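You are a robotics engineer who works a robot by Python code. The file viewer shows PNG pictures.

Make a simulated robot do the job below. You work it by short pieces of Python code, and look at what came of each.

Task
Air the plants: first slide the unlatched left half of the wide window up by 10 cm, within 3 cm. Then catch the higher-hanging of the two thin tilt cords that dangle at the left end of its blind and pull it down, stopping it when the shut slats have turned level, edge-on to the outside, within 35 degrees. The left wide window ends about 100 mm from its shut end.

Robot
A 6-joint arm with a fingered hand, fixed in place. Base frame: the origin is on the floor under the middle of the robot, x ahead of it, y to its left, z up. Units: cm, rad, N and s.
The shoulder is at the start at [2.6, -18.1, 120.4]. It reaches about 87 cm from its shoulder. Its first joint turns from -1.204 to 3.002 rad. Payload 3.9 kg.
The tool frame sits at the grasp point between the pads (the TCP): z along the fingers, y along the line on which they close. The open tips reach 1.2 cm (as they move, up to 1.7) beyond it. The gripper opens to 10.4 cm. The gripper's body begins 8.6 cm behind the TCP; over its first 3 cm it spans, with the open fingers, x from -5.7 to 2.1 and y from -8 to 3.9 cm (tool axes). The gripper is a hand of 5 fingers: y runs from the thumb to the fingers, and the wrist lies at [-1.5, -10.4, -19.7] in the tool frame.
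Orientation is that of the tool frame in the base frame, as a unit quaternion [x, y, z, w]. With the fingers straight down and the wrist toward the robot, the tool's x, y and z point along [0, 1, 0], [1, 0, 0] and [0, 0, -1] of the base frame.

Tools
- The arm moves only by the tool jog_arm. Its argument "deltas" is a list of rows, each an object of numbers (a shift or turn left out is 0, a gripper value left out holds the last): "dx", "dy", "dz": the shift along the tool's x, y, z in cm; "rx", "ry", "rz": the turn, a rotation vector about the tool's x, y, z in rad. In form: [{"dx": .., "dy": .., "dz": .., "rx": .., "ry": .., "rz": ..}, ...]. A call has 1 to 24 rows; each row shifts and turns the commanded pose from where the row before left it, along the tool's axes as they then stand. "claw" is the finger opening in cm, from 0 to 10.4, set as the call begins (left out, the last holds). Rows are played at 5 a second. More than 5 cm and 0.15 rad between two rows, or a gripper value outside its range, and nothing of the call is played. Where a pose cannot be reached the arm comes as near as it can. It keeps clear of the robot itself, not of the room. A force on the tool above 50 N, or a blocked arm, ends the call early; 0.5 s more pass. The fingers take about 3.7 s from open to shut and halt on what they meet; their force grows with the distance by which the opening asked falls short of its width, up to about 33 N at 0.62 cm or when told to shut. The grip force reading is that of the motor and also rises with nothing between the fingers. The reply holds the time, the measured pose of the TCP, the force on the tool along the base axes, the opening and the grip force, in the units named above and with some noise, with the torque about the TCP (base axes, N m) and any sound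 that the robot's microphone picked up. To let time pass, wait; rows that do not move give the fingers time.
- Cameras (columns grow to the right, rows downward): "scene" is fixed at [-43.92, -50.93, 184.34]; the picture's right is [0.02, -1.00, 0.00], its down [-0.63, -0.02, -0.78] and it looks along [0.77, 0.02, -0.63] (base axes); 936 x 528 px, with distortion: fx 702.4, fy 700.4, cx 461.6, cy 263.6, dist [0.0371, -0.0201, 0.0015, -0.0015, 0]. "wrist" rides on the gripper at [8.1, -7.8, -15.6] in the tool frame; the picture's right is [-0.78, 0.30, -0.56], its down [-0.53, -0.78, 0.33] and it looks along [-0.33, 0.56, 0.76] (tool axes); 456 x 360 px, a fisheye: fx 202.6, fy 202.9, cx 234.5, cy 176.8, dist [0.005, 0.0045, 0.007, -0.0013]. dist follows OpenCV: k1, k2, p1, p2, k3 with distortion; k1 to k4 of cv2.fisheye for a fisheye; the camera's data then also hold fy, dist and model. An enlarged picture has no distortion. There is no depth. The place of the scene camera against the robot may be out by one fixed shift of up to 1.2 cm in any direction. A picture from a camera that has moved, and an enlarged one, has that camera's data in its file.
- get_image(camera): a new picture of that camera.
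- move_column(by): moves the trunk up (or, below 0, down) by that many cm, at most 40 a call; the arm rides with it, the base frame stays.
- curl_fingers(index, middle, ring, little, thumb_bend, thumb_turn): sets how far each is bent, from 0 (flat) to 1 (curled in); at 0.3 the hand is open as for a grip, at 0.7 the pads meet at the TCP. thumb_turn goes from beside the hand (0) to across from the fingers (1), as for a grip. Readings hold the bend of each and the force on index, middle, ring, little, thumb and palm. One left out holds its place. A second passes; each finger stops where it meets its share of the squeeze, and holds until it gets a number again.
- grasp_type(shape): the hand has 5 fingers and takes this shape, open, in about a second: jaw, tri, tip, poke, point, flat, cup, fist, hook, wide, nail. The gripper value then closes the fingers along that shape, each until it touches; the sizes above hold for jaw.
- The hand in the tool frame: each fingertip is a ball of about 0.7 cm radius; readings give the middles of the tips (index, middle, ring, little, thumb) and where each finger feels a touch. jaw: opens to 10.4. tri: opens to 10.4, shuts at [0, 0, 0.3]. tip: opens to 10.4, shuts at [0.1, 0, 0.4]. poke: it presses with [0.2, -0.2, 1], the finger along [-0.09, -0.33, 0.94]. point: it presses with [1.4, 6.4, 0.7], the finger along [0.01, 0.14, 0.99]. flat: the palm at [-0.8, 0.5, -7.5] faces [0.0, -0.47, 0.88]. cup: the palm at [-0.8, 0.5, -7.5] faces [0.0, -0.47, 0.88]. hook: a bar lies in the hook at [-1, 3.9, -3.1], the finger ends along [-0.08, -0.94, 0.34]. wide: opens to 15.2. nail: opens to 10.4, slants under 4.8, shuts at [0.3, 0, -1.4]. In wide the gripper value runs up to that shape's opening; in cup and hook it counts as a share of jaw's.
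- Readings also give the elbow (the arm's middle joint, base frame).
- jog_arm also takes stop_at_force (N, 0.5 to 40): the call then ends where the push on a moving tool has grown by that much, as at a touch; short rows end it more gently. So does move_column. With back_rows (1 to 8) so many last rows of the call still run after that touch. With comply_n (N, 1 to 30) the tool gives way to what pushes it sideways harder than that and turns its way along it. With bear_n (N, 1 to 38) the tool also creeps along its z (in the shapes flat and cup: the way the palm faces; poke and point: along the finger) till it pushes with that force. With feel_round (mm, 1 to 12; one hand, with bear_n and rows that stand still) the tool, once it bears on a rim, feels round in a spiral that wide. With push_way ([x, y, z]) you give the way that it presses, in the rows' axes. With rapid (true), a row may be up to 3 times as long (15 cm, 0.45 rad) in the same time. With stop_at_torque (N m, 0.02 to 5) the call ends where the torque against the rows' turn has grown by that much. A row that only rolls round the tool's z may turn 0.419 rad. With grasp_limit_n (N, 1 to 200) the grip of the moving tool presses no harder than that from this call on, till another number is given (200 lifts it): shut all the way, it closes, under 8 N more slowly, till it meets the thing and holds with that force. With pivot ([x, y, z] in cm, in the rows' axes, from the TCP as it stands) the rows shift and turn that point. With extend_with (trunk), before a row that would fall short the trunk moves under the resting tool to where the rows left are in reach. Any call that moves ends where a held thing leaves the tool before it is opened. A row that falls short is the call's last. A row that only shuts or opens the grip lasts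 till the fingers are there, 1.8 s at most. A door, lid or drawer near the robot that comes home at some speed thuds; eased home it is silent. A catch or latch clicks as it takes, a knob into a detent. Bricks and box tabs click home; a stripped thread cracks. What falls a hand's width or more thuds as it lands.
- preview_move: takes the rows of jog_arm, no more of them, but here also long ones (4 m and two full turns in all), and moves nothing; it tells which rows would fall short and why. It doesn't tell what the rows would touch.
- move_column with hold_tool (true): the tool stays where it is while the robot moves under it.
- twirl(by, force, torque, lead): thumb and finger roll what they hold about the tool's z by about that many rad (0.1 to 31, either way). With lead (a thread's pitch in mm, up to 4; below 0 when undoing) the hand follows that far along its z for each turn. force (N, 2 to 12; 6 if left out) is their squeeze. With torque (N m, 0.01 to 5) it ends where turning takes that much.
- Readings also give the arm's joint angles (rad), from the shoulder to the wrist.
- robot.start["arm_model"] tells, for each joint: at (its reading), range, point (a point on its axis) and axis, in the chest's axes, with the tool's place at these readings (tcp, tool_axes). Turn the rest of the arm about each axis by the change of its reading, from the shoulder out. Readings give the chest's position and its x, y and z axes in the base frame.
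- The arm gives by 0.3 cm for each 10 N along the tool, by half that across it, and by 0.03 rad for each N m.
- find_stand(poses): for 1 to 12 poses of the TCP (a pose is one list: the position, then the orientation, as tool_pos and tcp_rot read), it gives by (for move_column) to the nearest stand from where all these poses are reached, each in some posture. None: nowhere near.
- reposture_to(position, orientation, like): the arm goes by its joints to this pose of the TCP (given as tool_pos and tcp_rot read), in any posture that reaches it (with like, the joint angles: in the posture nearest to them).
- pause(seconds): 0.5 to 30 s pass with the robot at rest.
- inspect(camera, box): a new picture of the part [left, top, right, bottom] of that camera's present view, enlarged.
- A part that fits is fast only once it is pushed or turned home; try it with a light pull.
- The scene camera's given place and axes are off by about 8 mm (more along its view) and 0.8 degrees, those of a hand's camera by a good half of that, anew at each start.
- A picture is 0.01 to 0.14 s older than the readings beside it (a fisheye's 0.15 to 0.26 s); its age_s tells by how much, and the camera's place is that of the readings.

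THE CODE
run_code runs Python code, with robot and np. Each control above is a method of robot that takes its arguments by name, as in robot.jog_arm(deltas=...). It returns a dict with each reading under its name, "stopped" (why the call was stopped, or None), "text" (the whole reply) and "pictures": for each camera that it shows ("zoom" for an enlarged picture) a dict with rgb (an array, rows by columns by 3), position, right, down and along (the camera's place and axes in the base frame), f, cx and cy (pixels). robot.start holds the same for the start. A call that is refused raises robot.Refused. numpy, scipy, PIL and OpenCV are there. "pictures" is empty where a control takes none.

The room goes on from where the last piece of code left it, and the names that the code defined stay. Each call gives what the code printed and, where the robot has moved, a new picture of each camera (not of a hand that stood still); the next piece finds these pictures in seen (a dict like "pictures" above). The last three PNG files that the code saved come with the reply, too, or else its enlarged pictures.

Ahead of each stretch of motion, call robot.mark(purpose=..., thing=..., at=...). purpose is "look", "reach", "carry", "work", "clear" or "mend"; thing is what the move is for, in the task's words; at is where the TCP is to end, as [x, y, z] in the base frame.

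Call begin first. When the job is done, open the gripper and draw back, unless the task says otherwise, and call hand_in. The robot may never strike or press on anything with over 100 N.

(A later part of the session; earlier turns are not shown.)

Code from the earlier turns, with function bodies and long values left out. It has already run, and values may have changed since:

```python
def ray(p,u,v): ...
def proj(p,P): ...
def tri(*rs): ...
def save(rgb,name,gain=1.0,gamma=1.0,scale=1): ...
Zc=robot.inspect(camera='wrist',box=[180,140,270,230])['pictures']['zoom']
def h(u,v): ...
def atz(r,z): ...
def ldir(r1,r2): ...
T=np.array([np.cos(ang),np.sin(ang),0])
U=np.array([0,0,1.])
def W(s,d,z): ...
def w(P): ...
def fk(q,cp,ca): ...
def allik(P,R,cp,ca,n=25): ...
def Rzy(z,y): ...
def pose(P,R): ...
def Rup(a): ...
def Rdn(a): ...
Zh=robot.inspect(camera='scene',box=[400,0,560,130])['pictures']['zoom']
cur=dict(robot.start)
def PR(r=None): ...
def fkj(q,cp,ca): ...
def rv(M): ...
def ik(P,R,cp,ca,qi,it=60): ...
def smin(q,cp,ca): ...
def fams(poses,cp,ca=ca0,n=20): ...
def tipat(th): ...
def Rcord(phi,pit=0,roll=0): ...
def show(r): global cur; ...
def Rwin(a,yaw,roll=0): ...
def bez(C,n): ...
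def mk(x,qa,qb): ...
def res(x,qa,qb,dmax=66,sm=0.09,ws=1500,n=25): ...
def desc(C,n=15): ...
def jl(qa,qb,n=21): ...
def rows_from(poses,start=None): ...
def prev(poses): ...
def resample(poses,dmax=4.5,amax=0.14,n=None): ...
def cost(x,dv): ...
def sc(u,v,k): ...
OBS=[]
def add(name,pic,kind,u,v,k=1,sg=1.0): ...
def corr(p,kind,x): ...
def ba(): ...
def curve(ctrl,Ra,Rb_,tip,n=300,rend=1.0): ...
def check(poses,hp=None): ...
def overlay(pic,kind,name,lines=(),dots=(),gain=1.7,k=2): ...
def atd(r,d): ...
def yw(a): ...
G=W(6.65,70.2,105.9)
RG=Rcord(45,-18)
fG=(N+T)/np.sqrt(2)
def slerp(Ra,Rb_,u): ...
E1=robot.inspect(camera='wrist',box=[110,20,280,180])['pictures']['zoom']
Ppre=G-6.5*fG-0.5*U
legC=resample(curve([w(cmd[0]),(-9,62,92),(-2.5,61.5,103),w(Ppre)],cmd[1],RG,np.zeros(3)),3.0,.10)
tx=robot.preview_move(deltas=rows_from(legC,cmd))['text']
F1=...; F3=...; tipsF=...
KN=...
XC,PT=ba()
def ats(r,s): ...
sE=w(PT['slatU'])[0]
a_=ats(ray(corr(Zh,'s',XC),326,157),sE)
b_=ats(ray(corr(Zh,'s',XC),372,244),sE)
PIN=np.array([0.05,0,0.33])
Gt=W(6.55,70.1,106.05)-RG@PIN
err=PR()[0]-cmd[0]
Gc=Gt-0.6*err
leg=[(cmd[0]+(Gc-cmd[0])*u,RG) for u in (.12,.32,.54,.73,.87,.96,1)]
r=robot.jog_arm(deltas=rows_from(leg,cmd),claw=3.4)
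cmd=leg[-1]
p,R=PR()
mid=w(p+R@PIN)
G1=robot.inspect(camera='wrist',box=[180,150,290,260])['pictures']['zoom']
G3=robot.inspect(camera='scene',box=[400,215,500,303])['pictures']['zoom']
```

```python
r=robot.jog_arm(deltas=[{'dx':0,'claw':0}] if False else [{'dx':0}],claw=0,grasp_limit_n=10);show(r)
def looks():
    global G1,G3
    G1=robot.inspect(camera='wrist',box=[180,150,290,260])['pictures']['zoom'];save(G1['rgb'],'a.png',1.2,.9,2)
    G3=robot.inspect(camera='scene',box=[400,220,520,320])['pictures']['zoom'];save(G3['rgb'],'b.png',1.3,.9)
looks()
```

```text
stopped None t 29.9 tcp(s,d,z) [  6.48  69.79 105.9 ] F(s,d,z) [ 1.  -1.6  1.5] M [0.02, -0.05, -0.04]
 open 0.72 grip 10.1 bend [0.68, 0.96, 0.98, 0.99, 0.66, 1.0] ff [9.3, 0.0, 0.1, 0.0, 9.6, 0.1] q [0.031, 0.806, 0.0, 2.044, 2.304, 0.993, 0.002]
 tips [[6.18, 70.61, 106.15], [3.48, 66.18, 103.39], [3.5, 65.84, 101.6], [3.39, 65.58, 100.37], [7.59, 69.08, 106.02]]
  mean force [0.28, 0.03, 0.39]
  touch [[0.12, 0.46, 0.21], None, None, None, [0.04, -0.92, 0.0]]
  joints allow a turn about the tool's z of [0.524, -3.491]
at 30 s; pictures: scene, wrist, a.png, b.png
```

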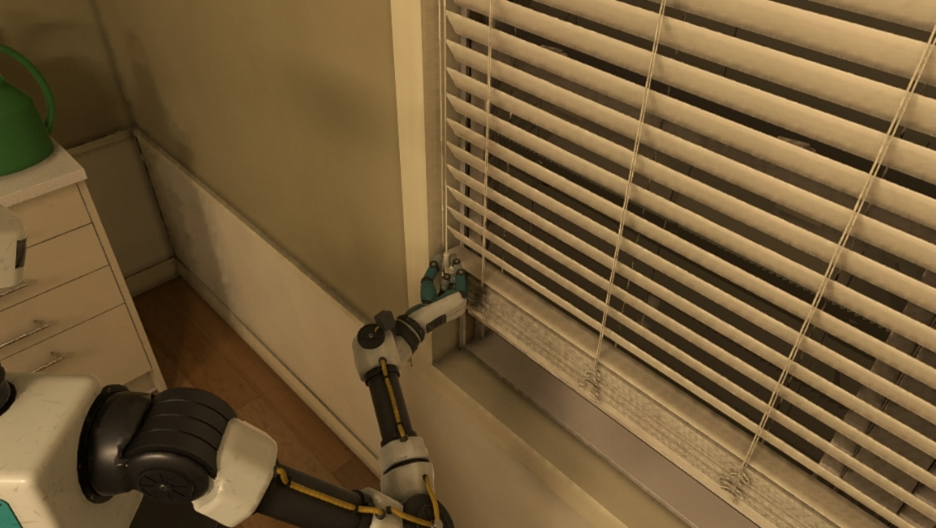

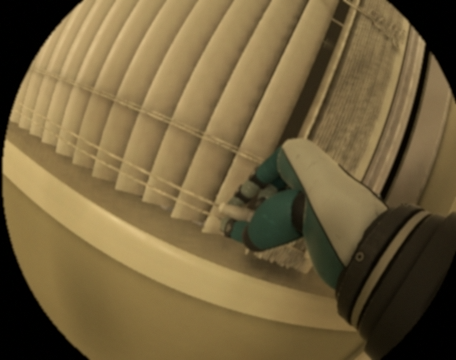

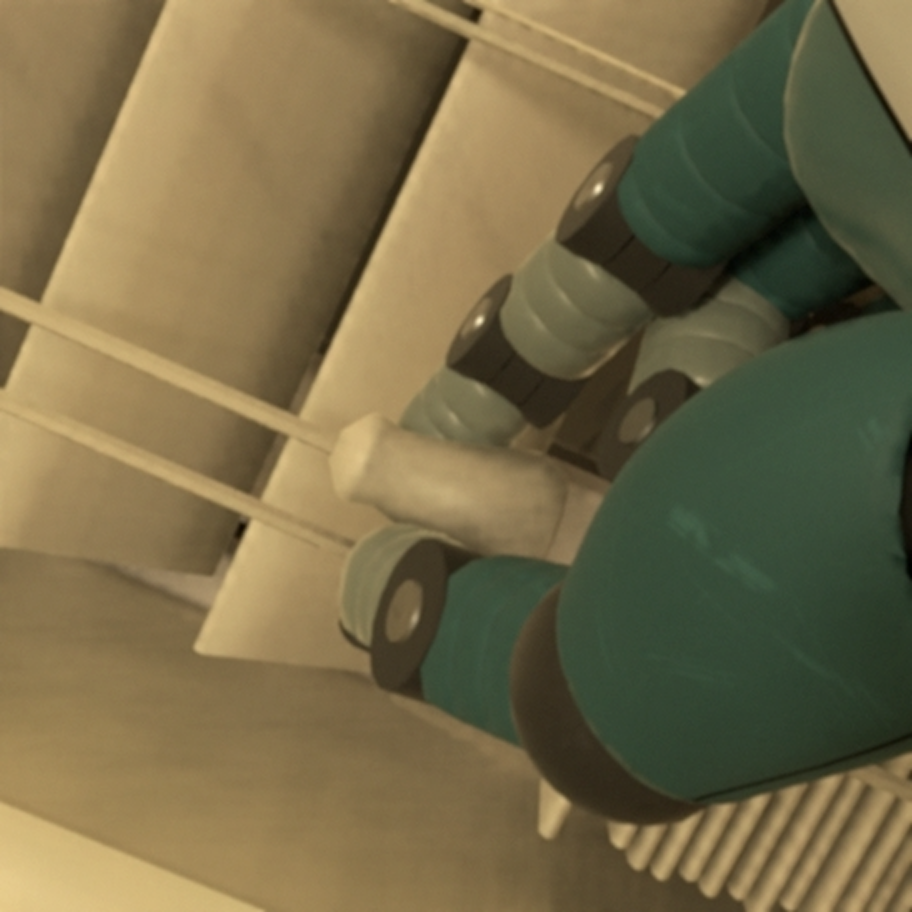

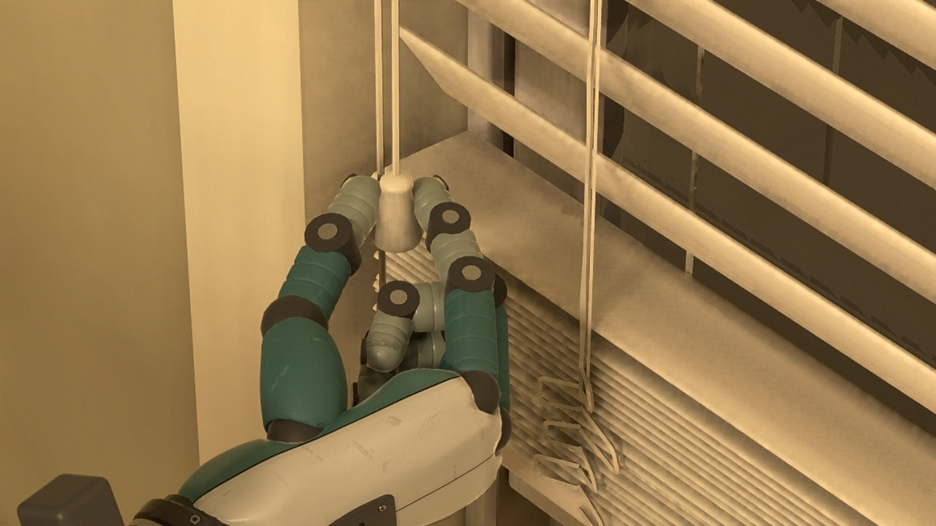

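```python
robot.mark(purpose='work',thing='higher-hanging tilt cord',at=[float(x) for x in cmd[0]+W(-1.2,-.5,-5.5)])
grip0=cmd
leg=[(cmd[0]+W(-1.2,-.5,0)*min(1,u*1.3)+W(0,0,-3.5)*u,RG) for u in (.08,.2,.34,.48,.62,.76,.9,1)]
r=robot.jog_arm(deltas=rows_from(leg,cmd),stop_at_force=15);show(r);cmd=leg[-1]
looks()
H3=robot.inspect(camera='scene',box=[400,0,560,130])['pictures']['zoom'];save(H3['rgb'],'c.png',1.3,.9)
```

```text
stopped None t 31.9 tcp(s,d,z) [  5.82  69.36 102.6 ] F(s,d,z) [14.2  0.1  4.7] M [0.03, -0.02, -0.11]
 open 0.62 grip 9.5 bend [0.71, 1.0, 1.0, 1.0, 0.68, 1.0] ff [3.4, 0.0, 0.0, 0.0, 15.6, 0.0] q [-0.021, 0.757, 0.0, 2.004, 2.194, 0.951, 0.091]
 tips [[5.63, 69.82, 102.91], [2.29, 65.55, 99.9], [2.26, 65.13, 98.1], [2.19, 65.16, 96.9], [7.45, 68.29, 102.81]]
  touch [[0.09, -0.03, 0.33], None, None, None, [-0.01, -1.47, 0.36]]
  joints allow a turn about the tool's z of [0.524, -3.665]
at 32 s; pictures: scene, wrist, a.png, b.png, c.png
```

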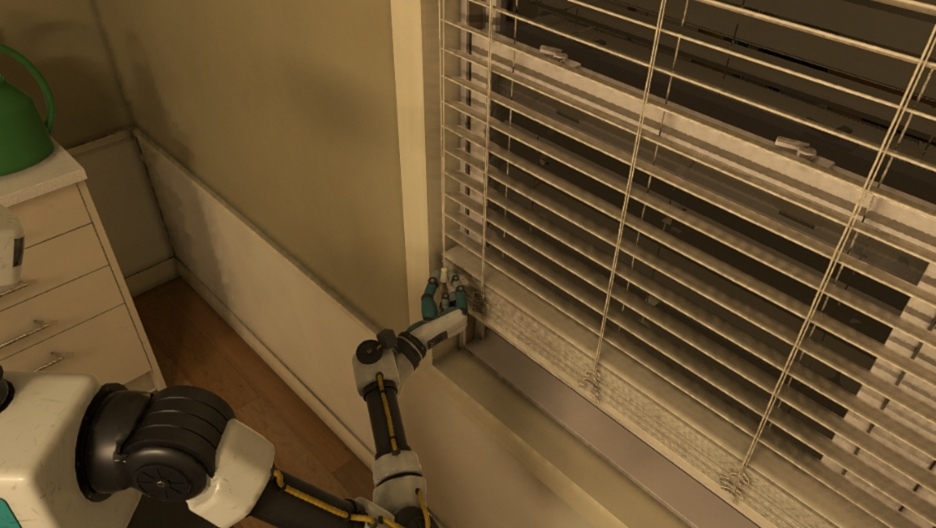

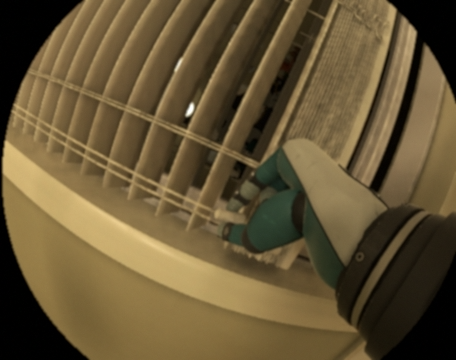

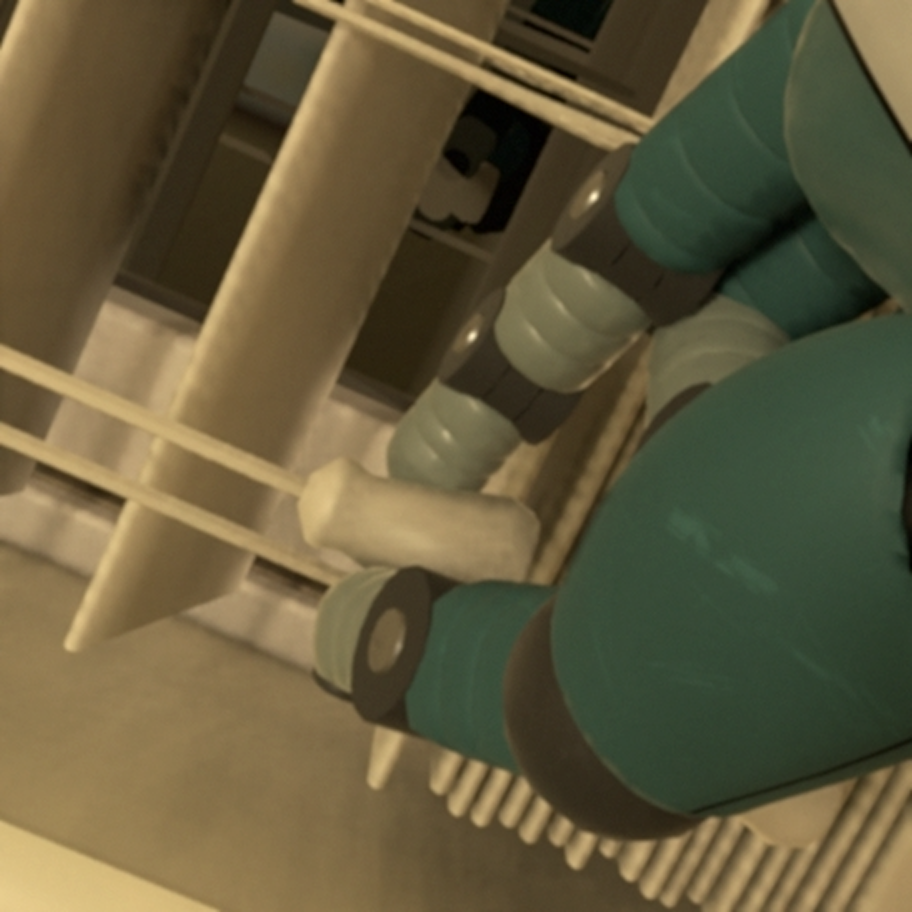

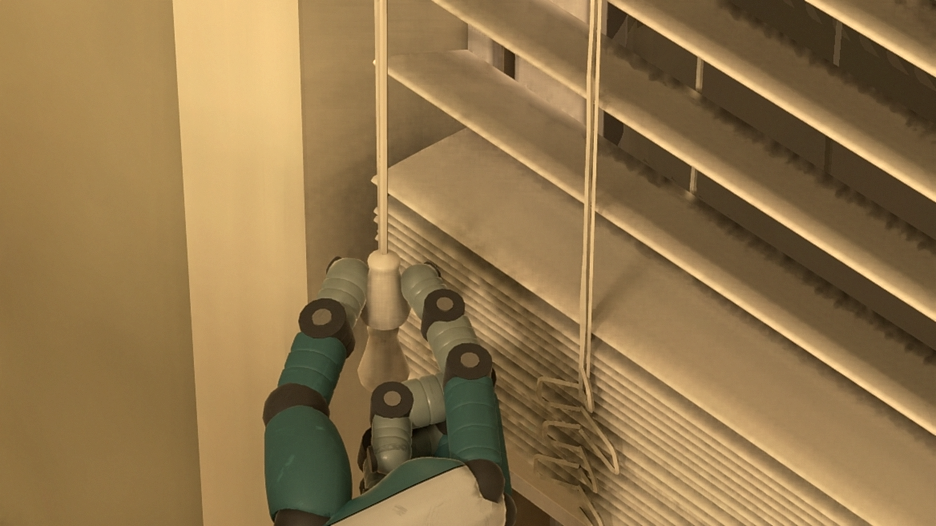

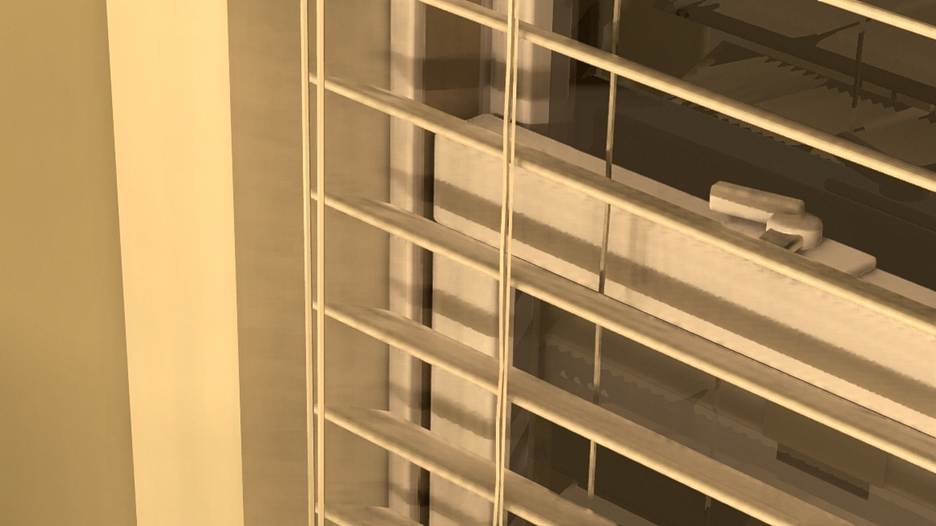

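```python
def slat(pic,kind,uvf,uvb,k=1):
    c=corr(pic,kind,XC);a_=ats(ray(c,*sc(*uvf,k)),sE);b_=ats(ray(c,*sc(*uvb,k)),sE)
    an=np.degrees(np.arctan2(a_[2]-b_[2],b_[1]-a_[1]));print('slat',a_.round(1),b_.round(1),'width',np.linalg.norm(a_-b_).round(1),'angle',an.round(1));return an
an=slat(G3,'s',(374,62),(470,50));slat(G1,'w',(70,650),(240,598),2)
rest=float(np.clip(an/((60.5-an)/3.25),1.5,3));print('rest',rest)
robot.mark(purpose='work',thing='higher-hanging tilt cord',at=[float(x) for x in cmd[0]+W(1.0,-.5,-rest)])
leg=[(cmd[0]+W(1.0,-.5,0)*v+W(0,0,-rest)*u,RG) for u,v in ((.08,.35),(.25,.75),(.48,1),(.7,1),(.88,1),(1,1))]
r=robot.jog_arm(deltas=rows_from(leg,cmd),stop_at_force=22);show(r);cmd=leg[-1]
looks()
H3=robot.inspect(camera='scene',box=[400,0,560,130])['pictures']['zoom'];save(H3['rgb'],'c.png',1.3,.9)
```

```text
slat [ 12.7  74.1 106.4] [ 12.7  78.7 104.6] width 5.0 angle 21.2
slat [ 12.7  74.2 106.2] [ 12.7  78.3 103.9] width 4.7 angle 29.4
rest 1.747313730099607
stopped None t 33.5 tcp(s,d,z) [  6.34  68.71 100.71] F(s,d,z) [3.  0.4 4.7] M [0.01, -0.02, 0.0]
 open 0.56 grip 9.6 bend [0.69, 1.0, 1.0, 1.0, 0.66, 1.0] ff [7.8, 0.1, 0.0, 0.0, 10.8, 0.0] q [-0.019, 0.674, 0.0, 1.974, 2.117, 0.909, 0.091]
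 tips [[6.07, 69.58, 100.93], [2.85, 64.88, 98.01], [2.82, 64.45, 96.21], [2.75, 64.48, 95.01], [7.72, 67.84, 100.96]]
  touch [[0.12, 0.41, 0.16], None, None, None, [-0.06, -0.95, 0.1]]
  joints allow a turn about the tool's z of [0.698, -3.84]
at 33 s; pictures: scene, wrist, a.png, b.png, c.png
```

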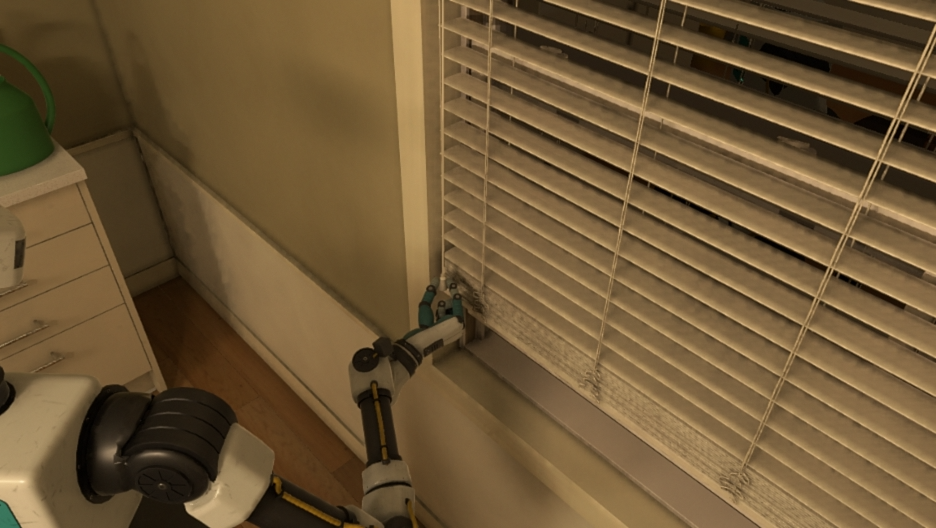

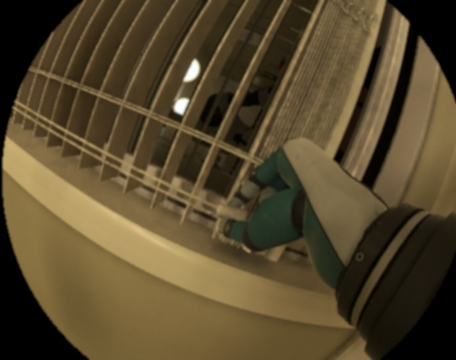

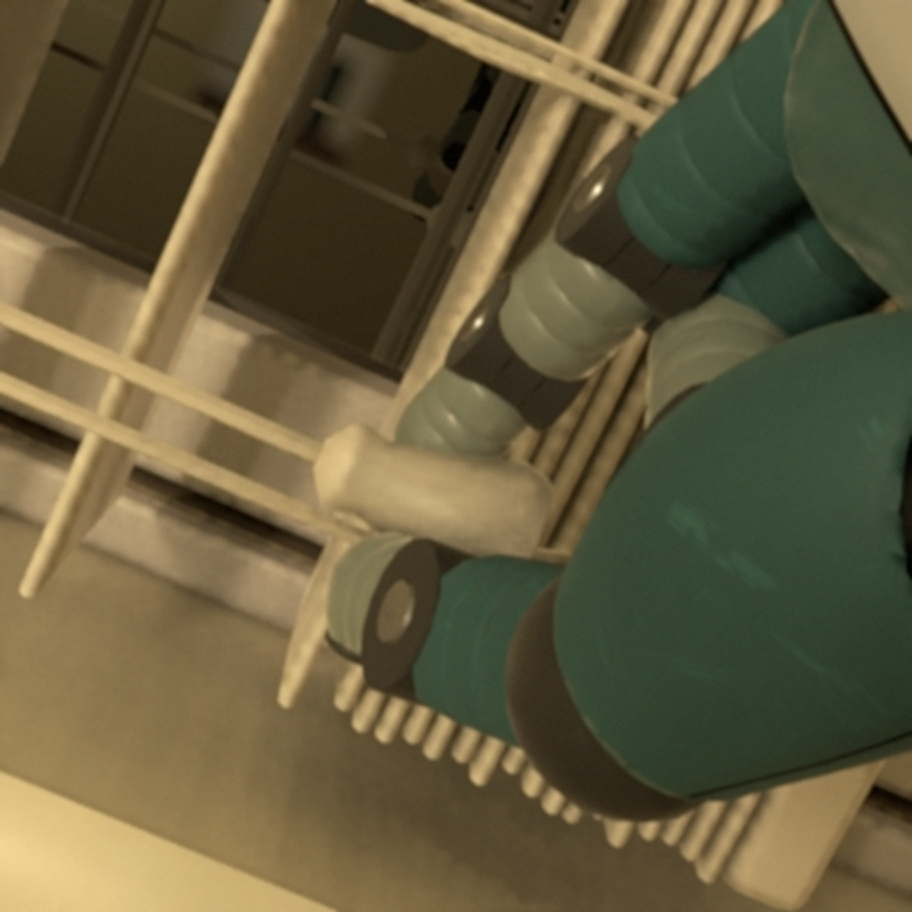

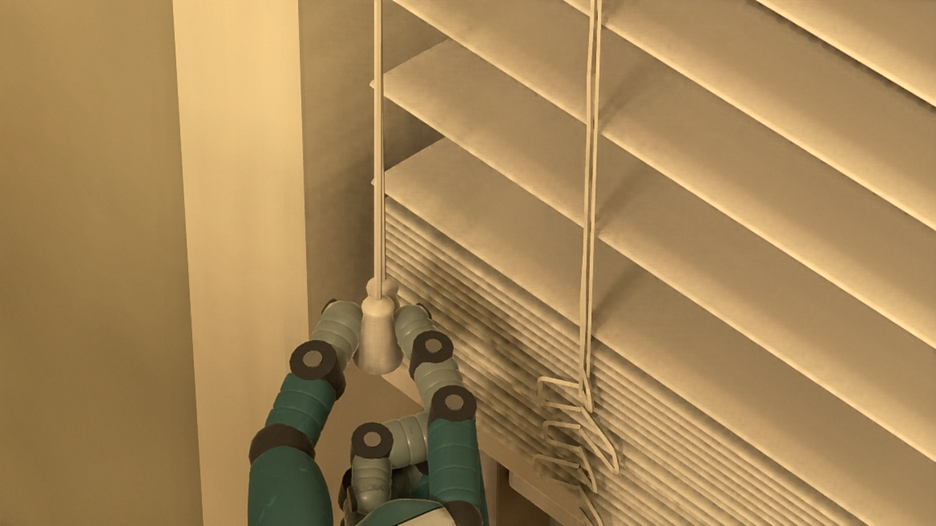

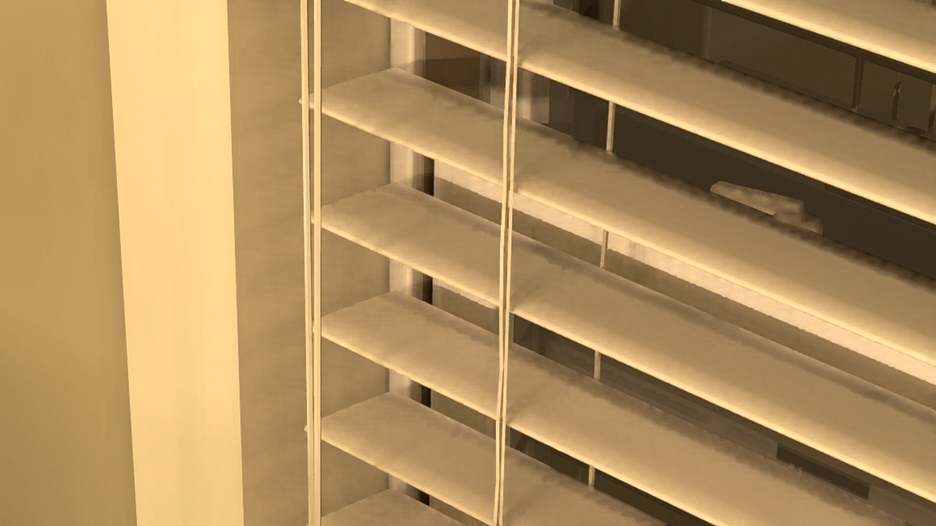

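```python
an=slat(H3,'s',(300,101),(394,67));slat(H3,'s',(305,429),(391,392))
if abs(an)<12:
    end=cmd[0]+W(-6.5,-9.5,-1)
    leg=[(cmd[0]+x,RG) for x in (-.3*fG,-1.3*fG,-3*fG,W(-3.6,-4,-.2),W(-5,-6.3,-.5),W(-6,-8.3,-.8),W(-6.5,-9.5,-1))]
    tx=robot.preview_move(deltas=rows_from(leg,cmd))['text'];print(tx)
    if tx.startswith('every'):
        robot.mark(purpose='clear',thing='higher-hanging tilt cord',at=[float(x) for x in end])
        r=robot.jog_arm(deltas=[{'dx':0}]*4+rows_from(leg,cmd),claw=3.6);show(r);cmd=leg[-1]
        H3=robot.inspect(camera='scene',box=[400,0,560,130])['pictures']['zoom'];save(H3['rgb'],'a.png',1.3,.9)
        J3=robot.inspect(camera='scene',box=[400,220,560,370])['pictures']['zoom'];save(J3['rgb'],'b.png',1.3,.9)
        J1=robot.inspect(camera='wrist',box=[300,30,440,170])['pictures']['zoom']
        overlay(J1,'w','c.png',[((80,83.73),(255,0,0)),((80.7,71.3),(0,255,0))],gain=1.4)
```

```text
slat [ 12.7  73.9 145.5] [ 12.7  78.7 145.6] width 4.8 angle -1.3
slat [ 12.7  73.9 132.1] [ 12.7  78.7 132.2] width 4.7 angle -0.8
every row is in reach
fingertips at the last pose, as now bent (base frame): [[41.7, -43.1, 99.7], [36.2, -42.1, 96.9], [35.9, -41.8, 95.1], [35.9, -41.8, 93.8], [41.8, -40.8, 99.7]]
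stopped None t 38.4 tcp(s,d,z) [-5.000e-02  5.934e+01  9.936e+01] F(s,d,z) [ 0.1 -1.3  1. ] M [-0.02, 0.03, -0.01]
 open 3.71 grip 0.1 bend [0.56, 0.93, 0.95, 0.96, 0.55, 1.0] ff [0.0, 0.0, 0.0, 0.0, 0.0, 0.0] q [-0.422, 0.836, 0.0, 2.269, 2.021, 1.189, 0.265]
 tips [[-1.56, 61.46, 99.53], [-2.76, 55.95, 97.02], [-2.69, 55.64, 95.19], [-2.83, 55.43, 93.93], [2.02, 57.73, 99.48]]
  joints allow a turn about the tool's z of [0.698, -2.793]
at 38 s; pictures: scene, wrist, a.png, b.png, c.png
```

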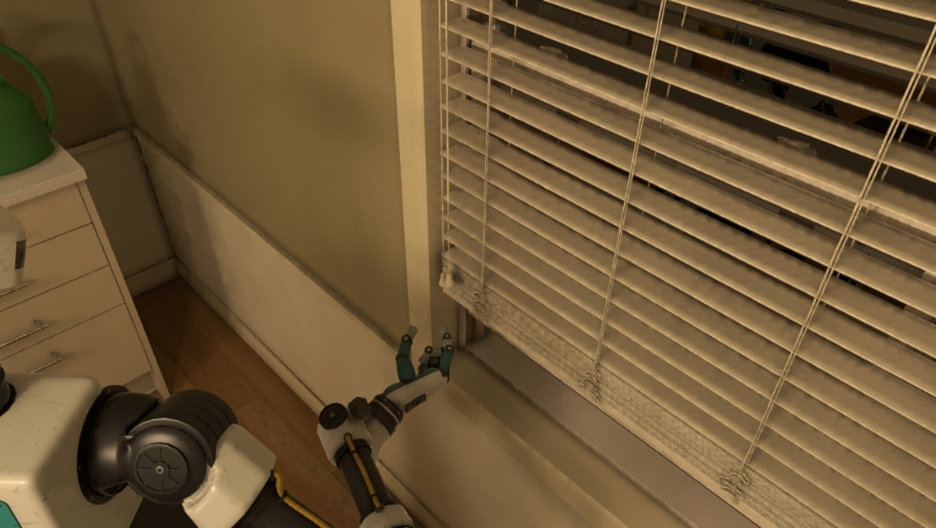

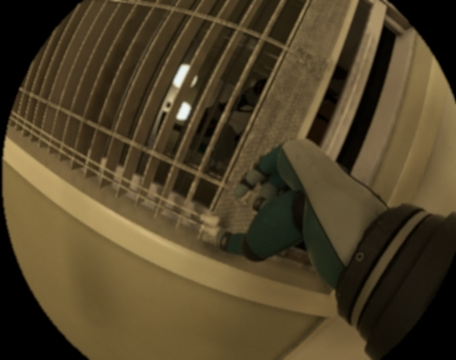

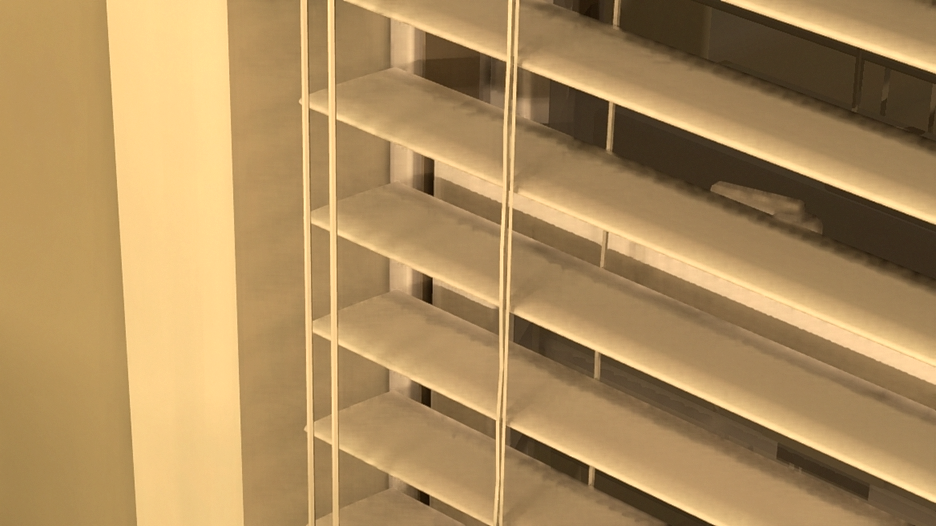

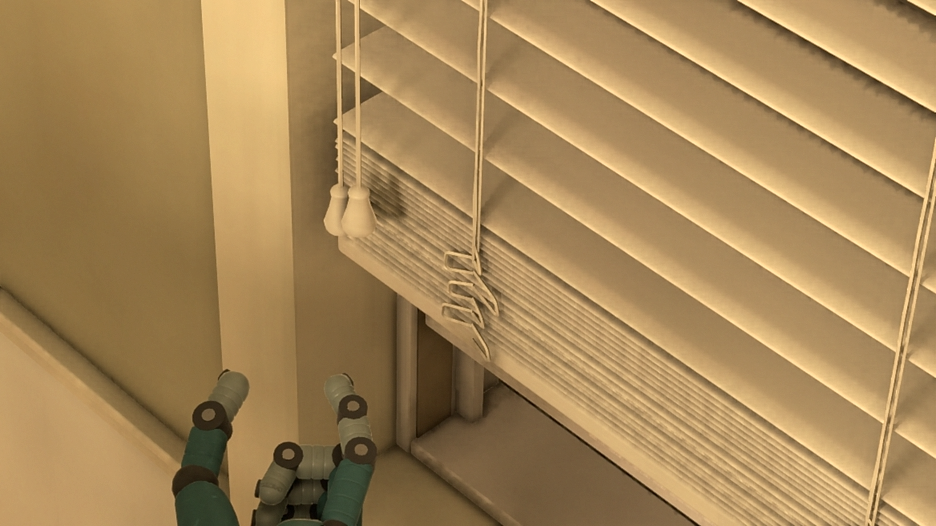

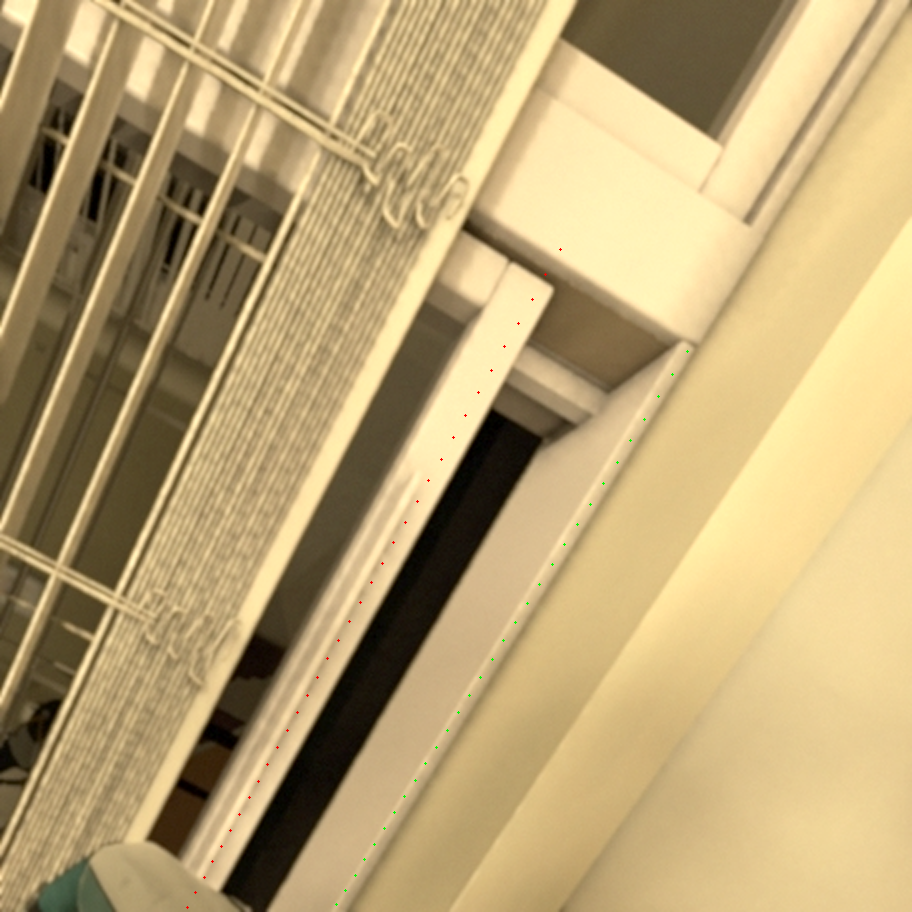

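```python
c=corr(J1,'w',XC)
a_=atd(ray(c,*sc(510,261,2)),81.1);b_=atd(ray(c,*sc(700,192,2)),81.1);print(a_.round(1),b_.round(1),'open by',round(a_[2]-b_[2],1))
a_=atd(ray(corr(H3,'s',XC),712,184),82.5);b_=atd(ray(corr(Zh,'s',XC),696,429),82.5);print(a_.round(1),b_.round(1),'latch rose',round(a_[2]-b_[2],1))
```

```text
[-59.5  81.1  86. ] [-67.9  81.1  76.4] open by 9.5
[ -0.4  82.5 143.9] [ -0.6  82.5 134.2] latch rose 9.7
at 38 s; pictures: none, as the robot has not moved
```

Request:
hand_in()

```text
Handed in.
```

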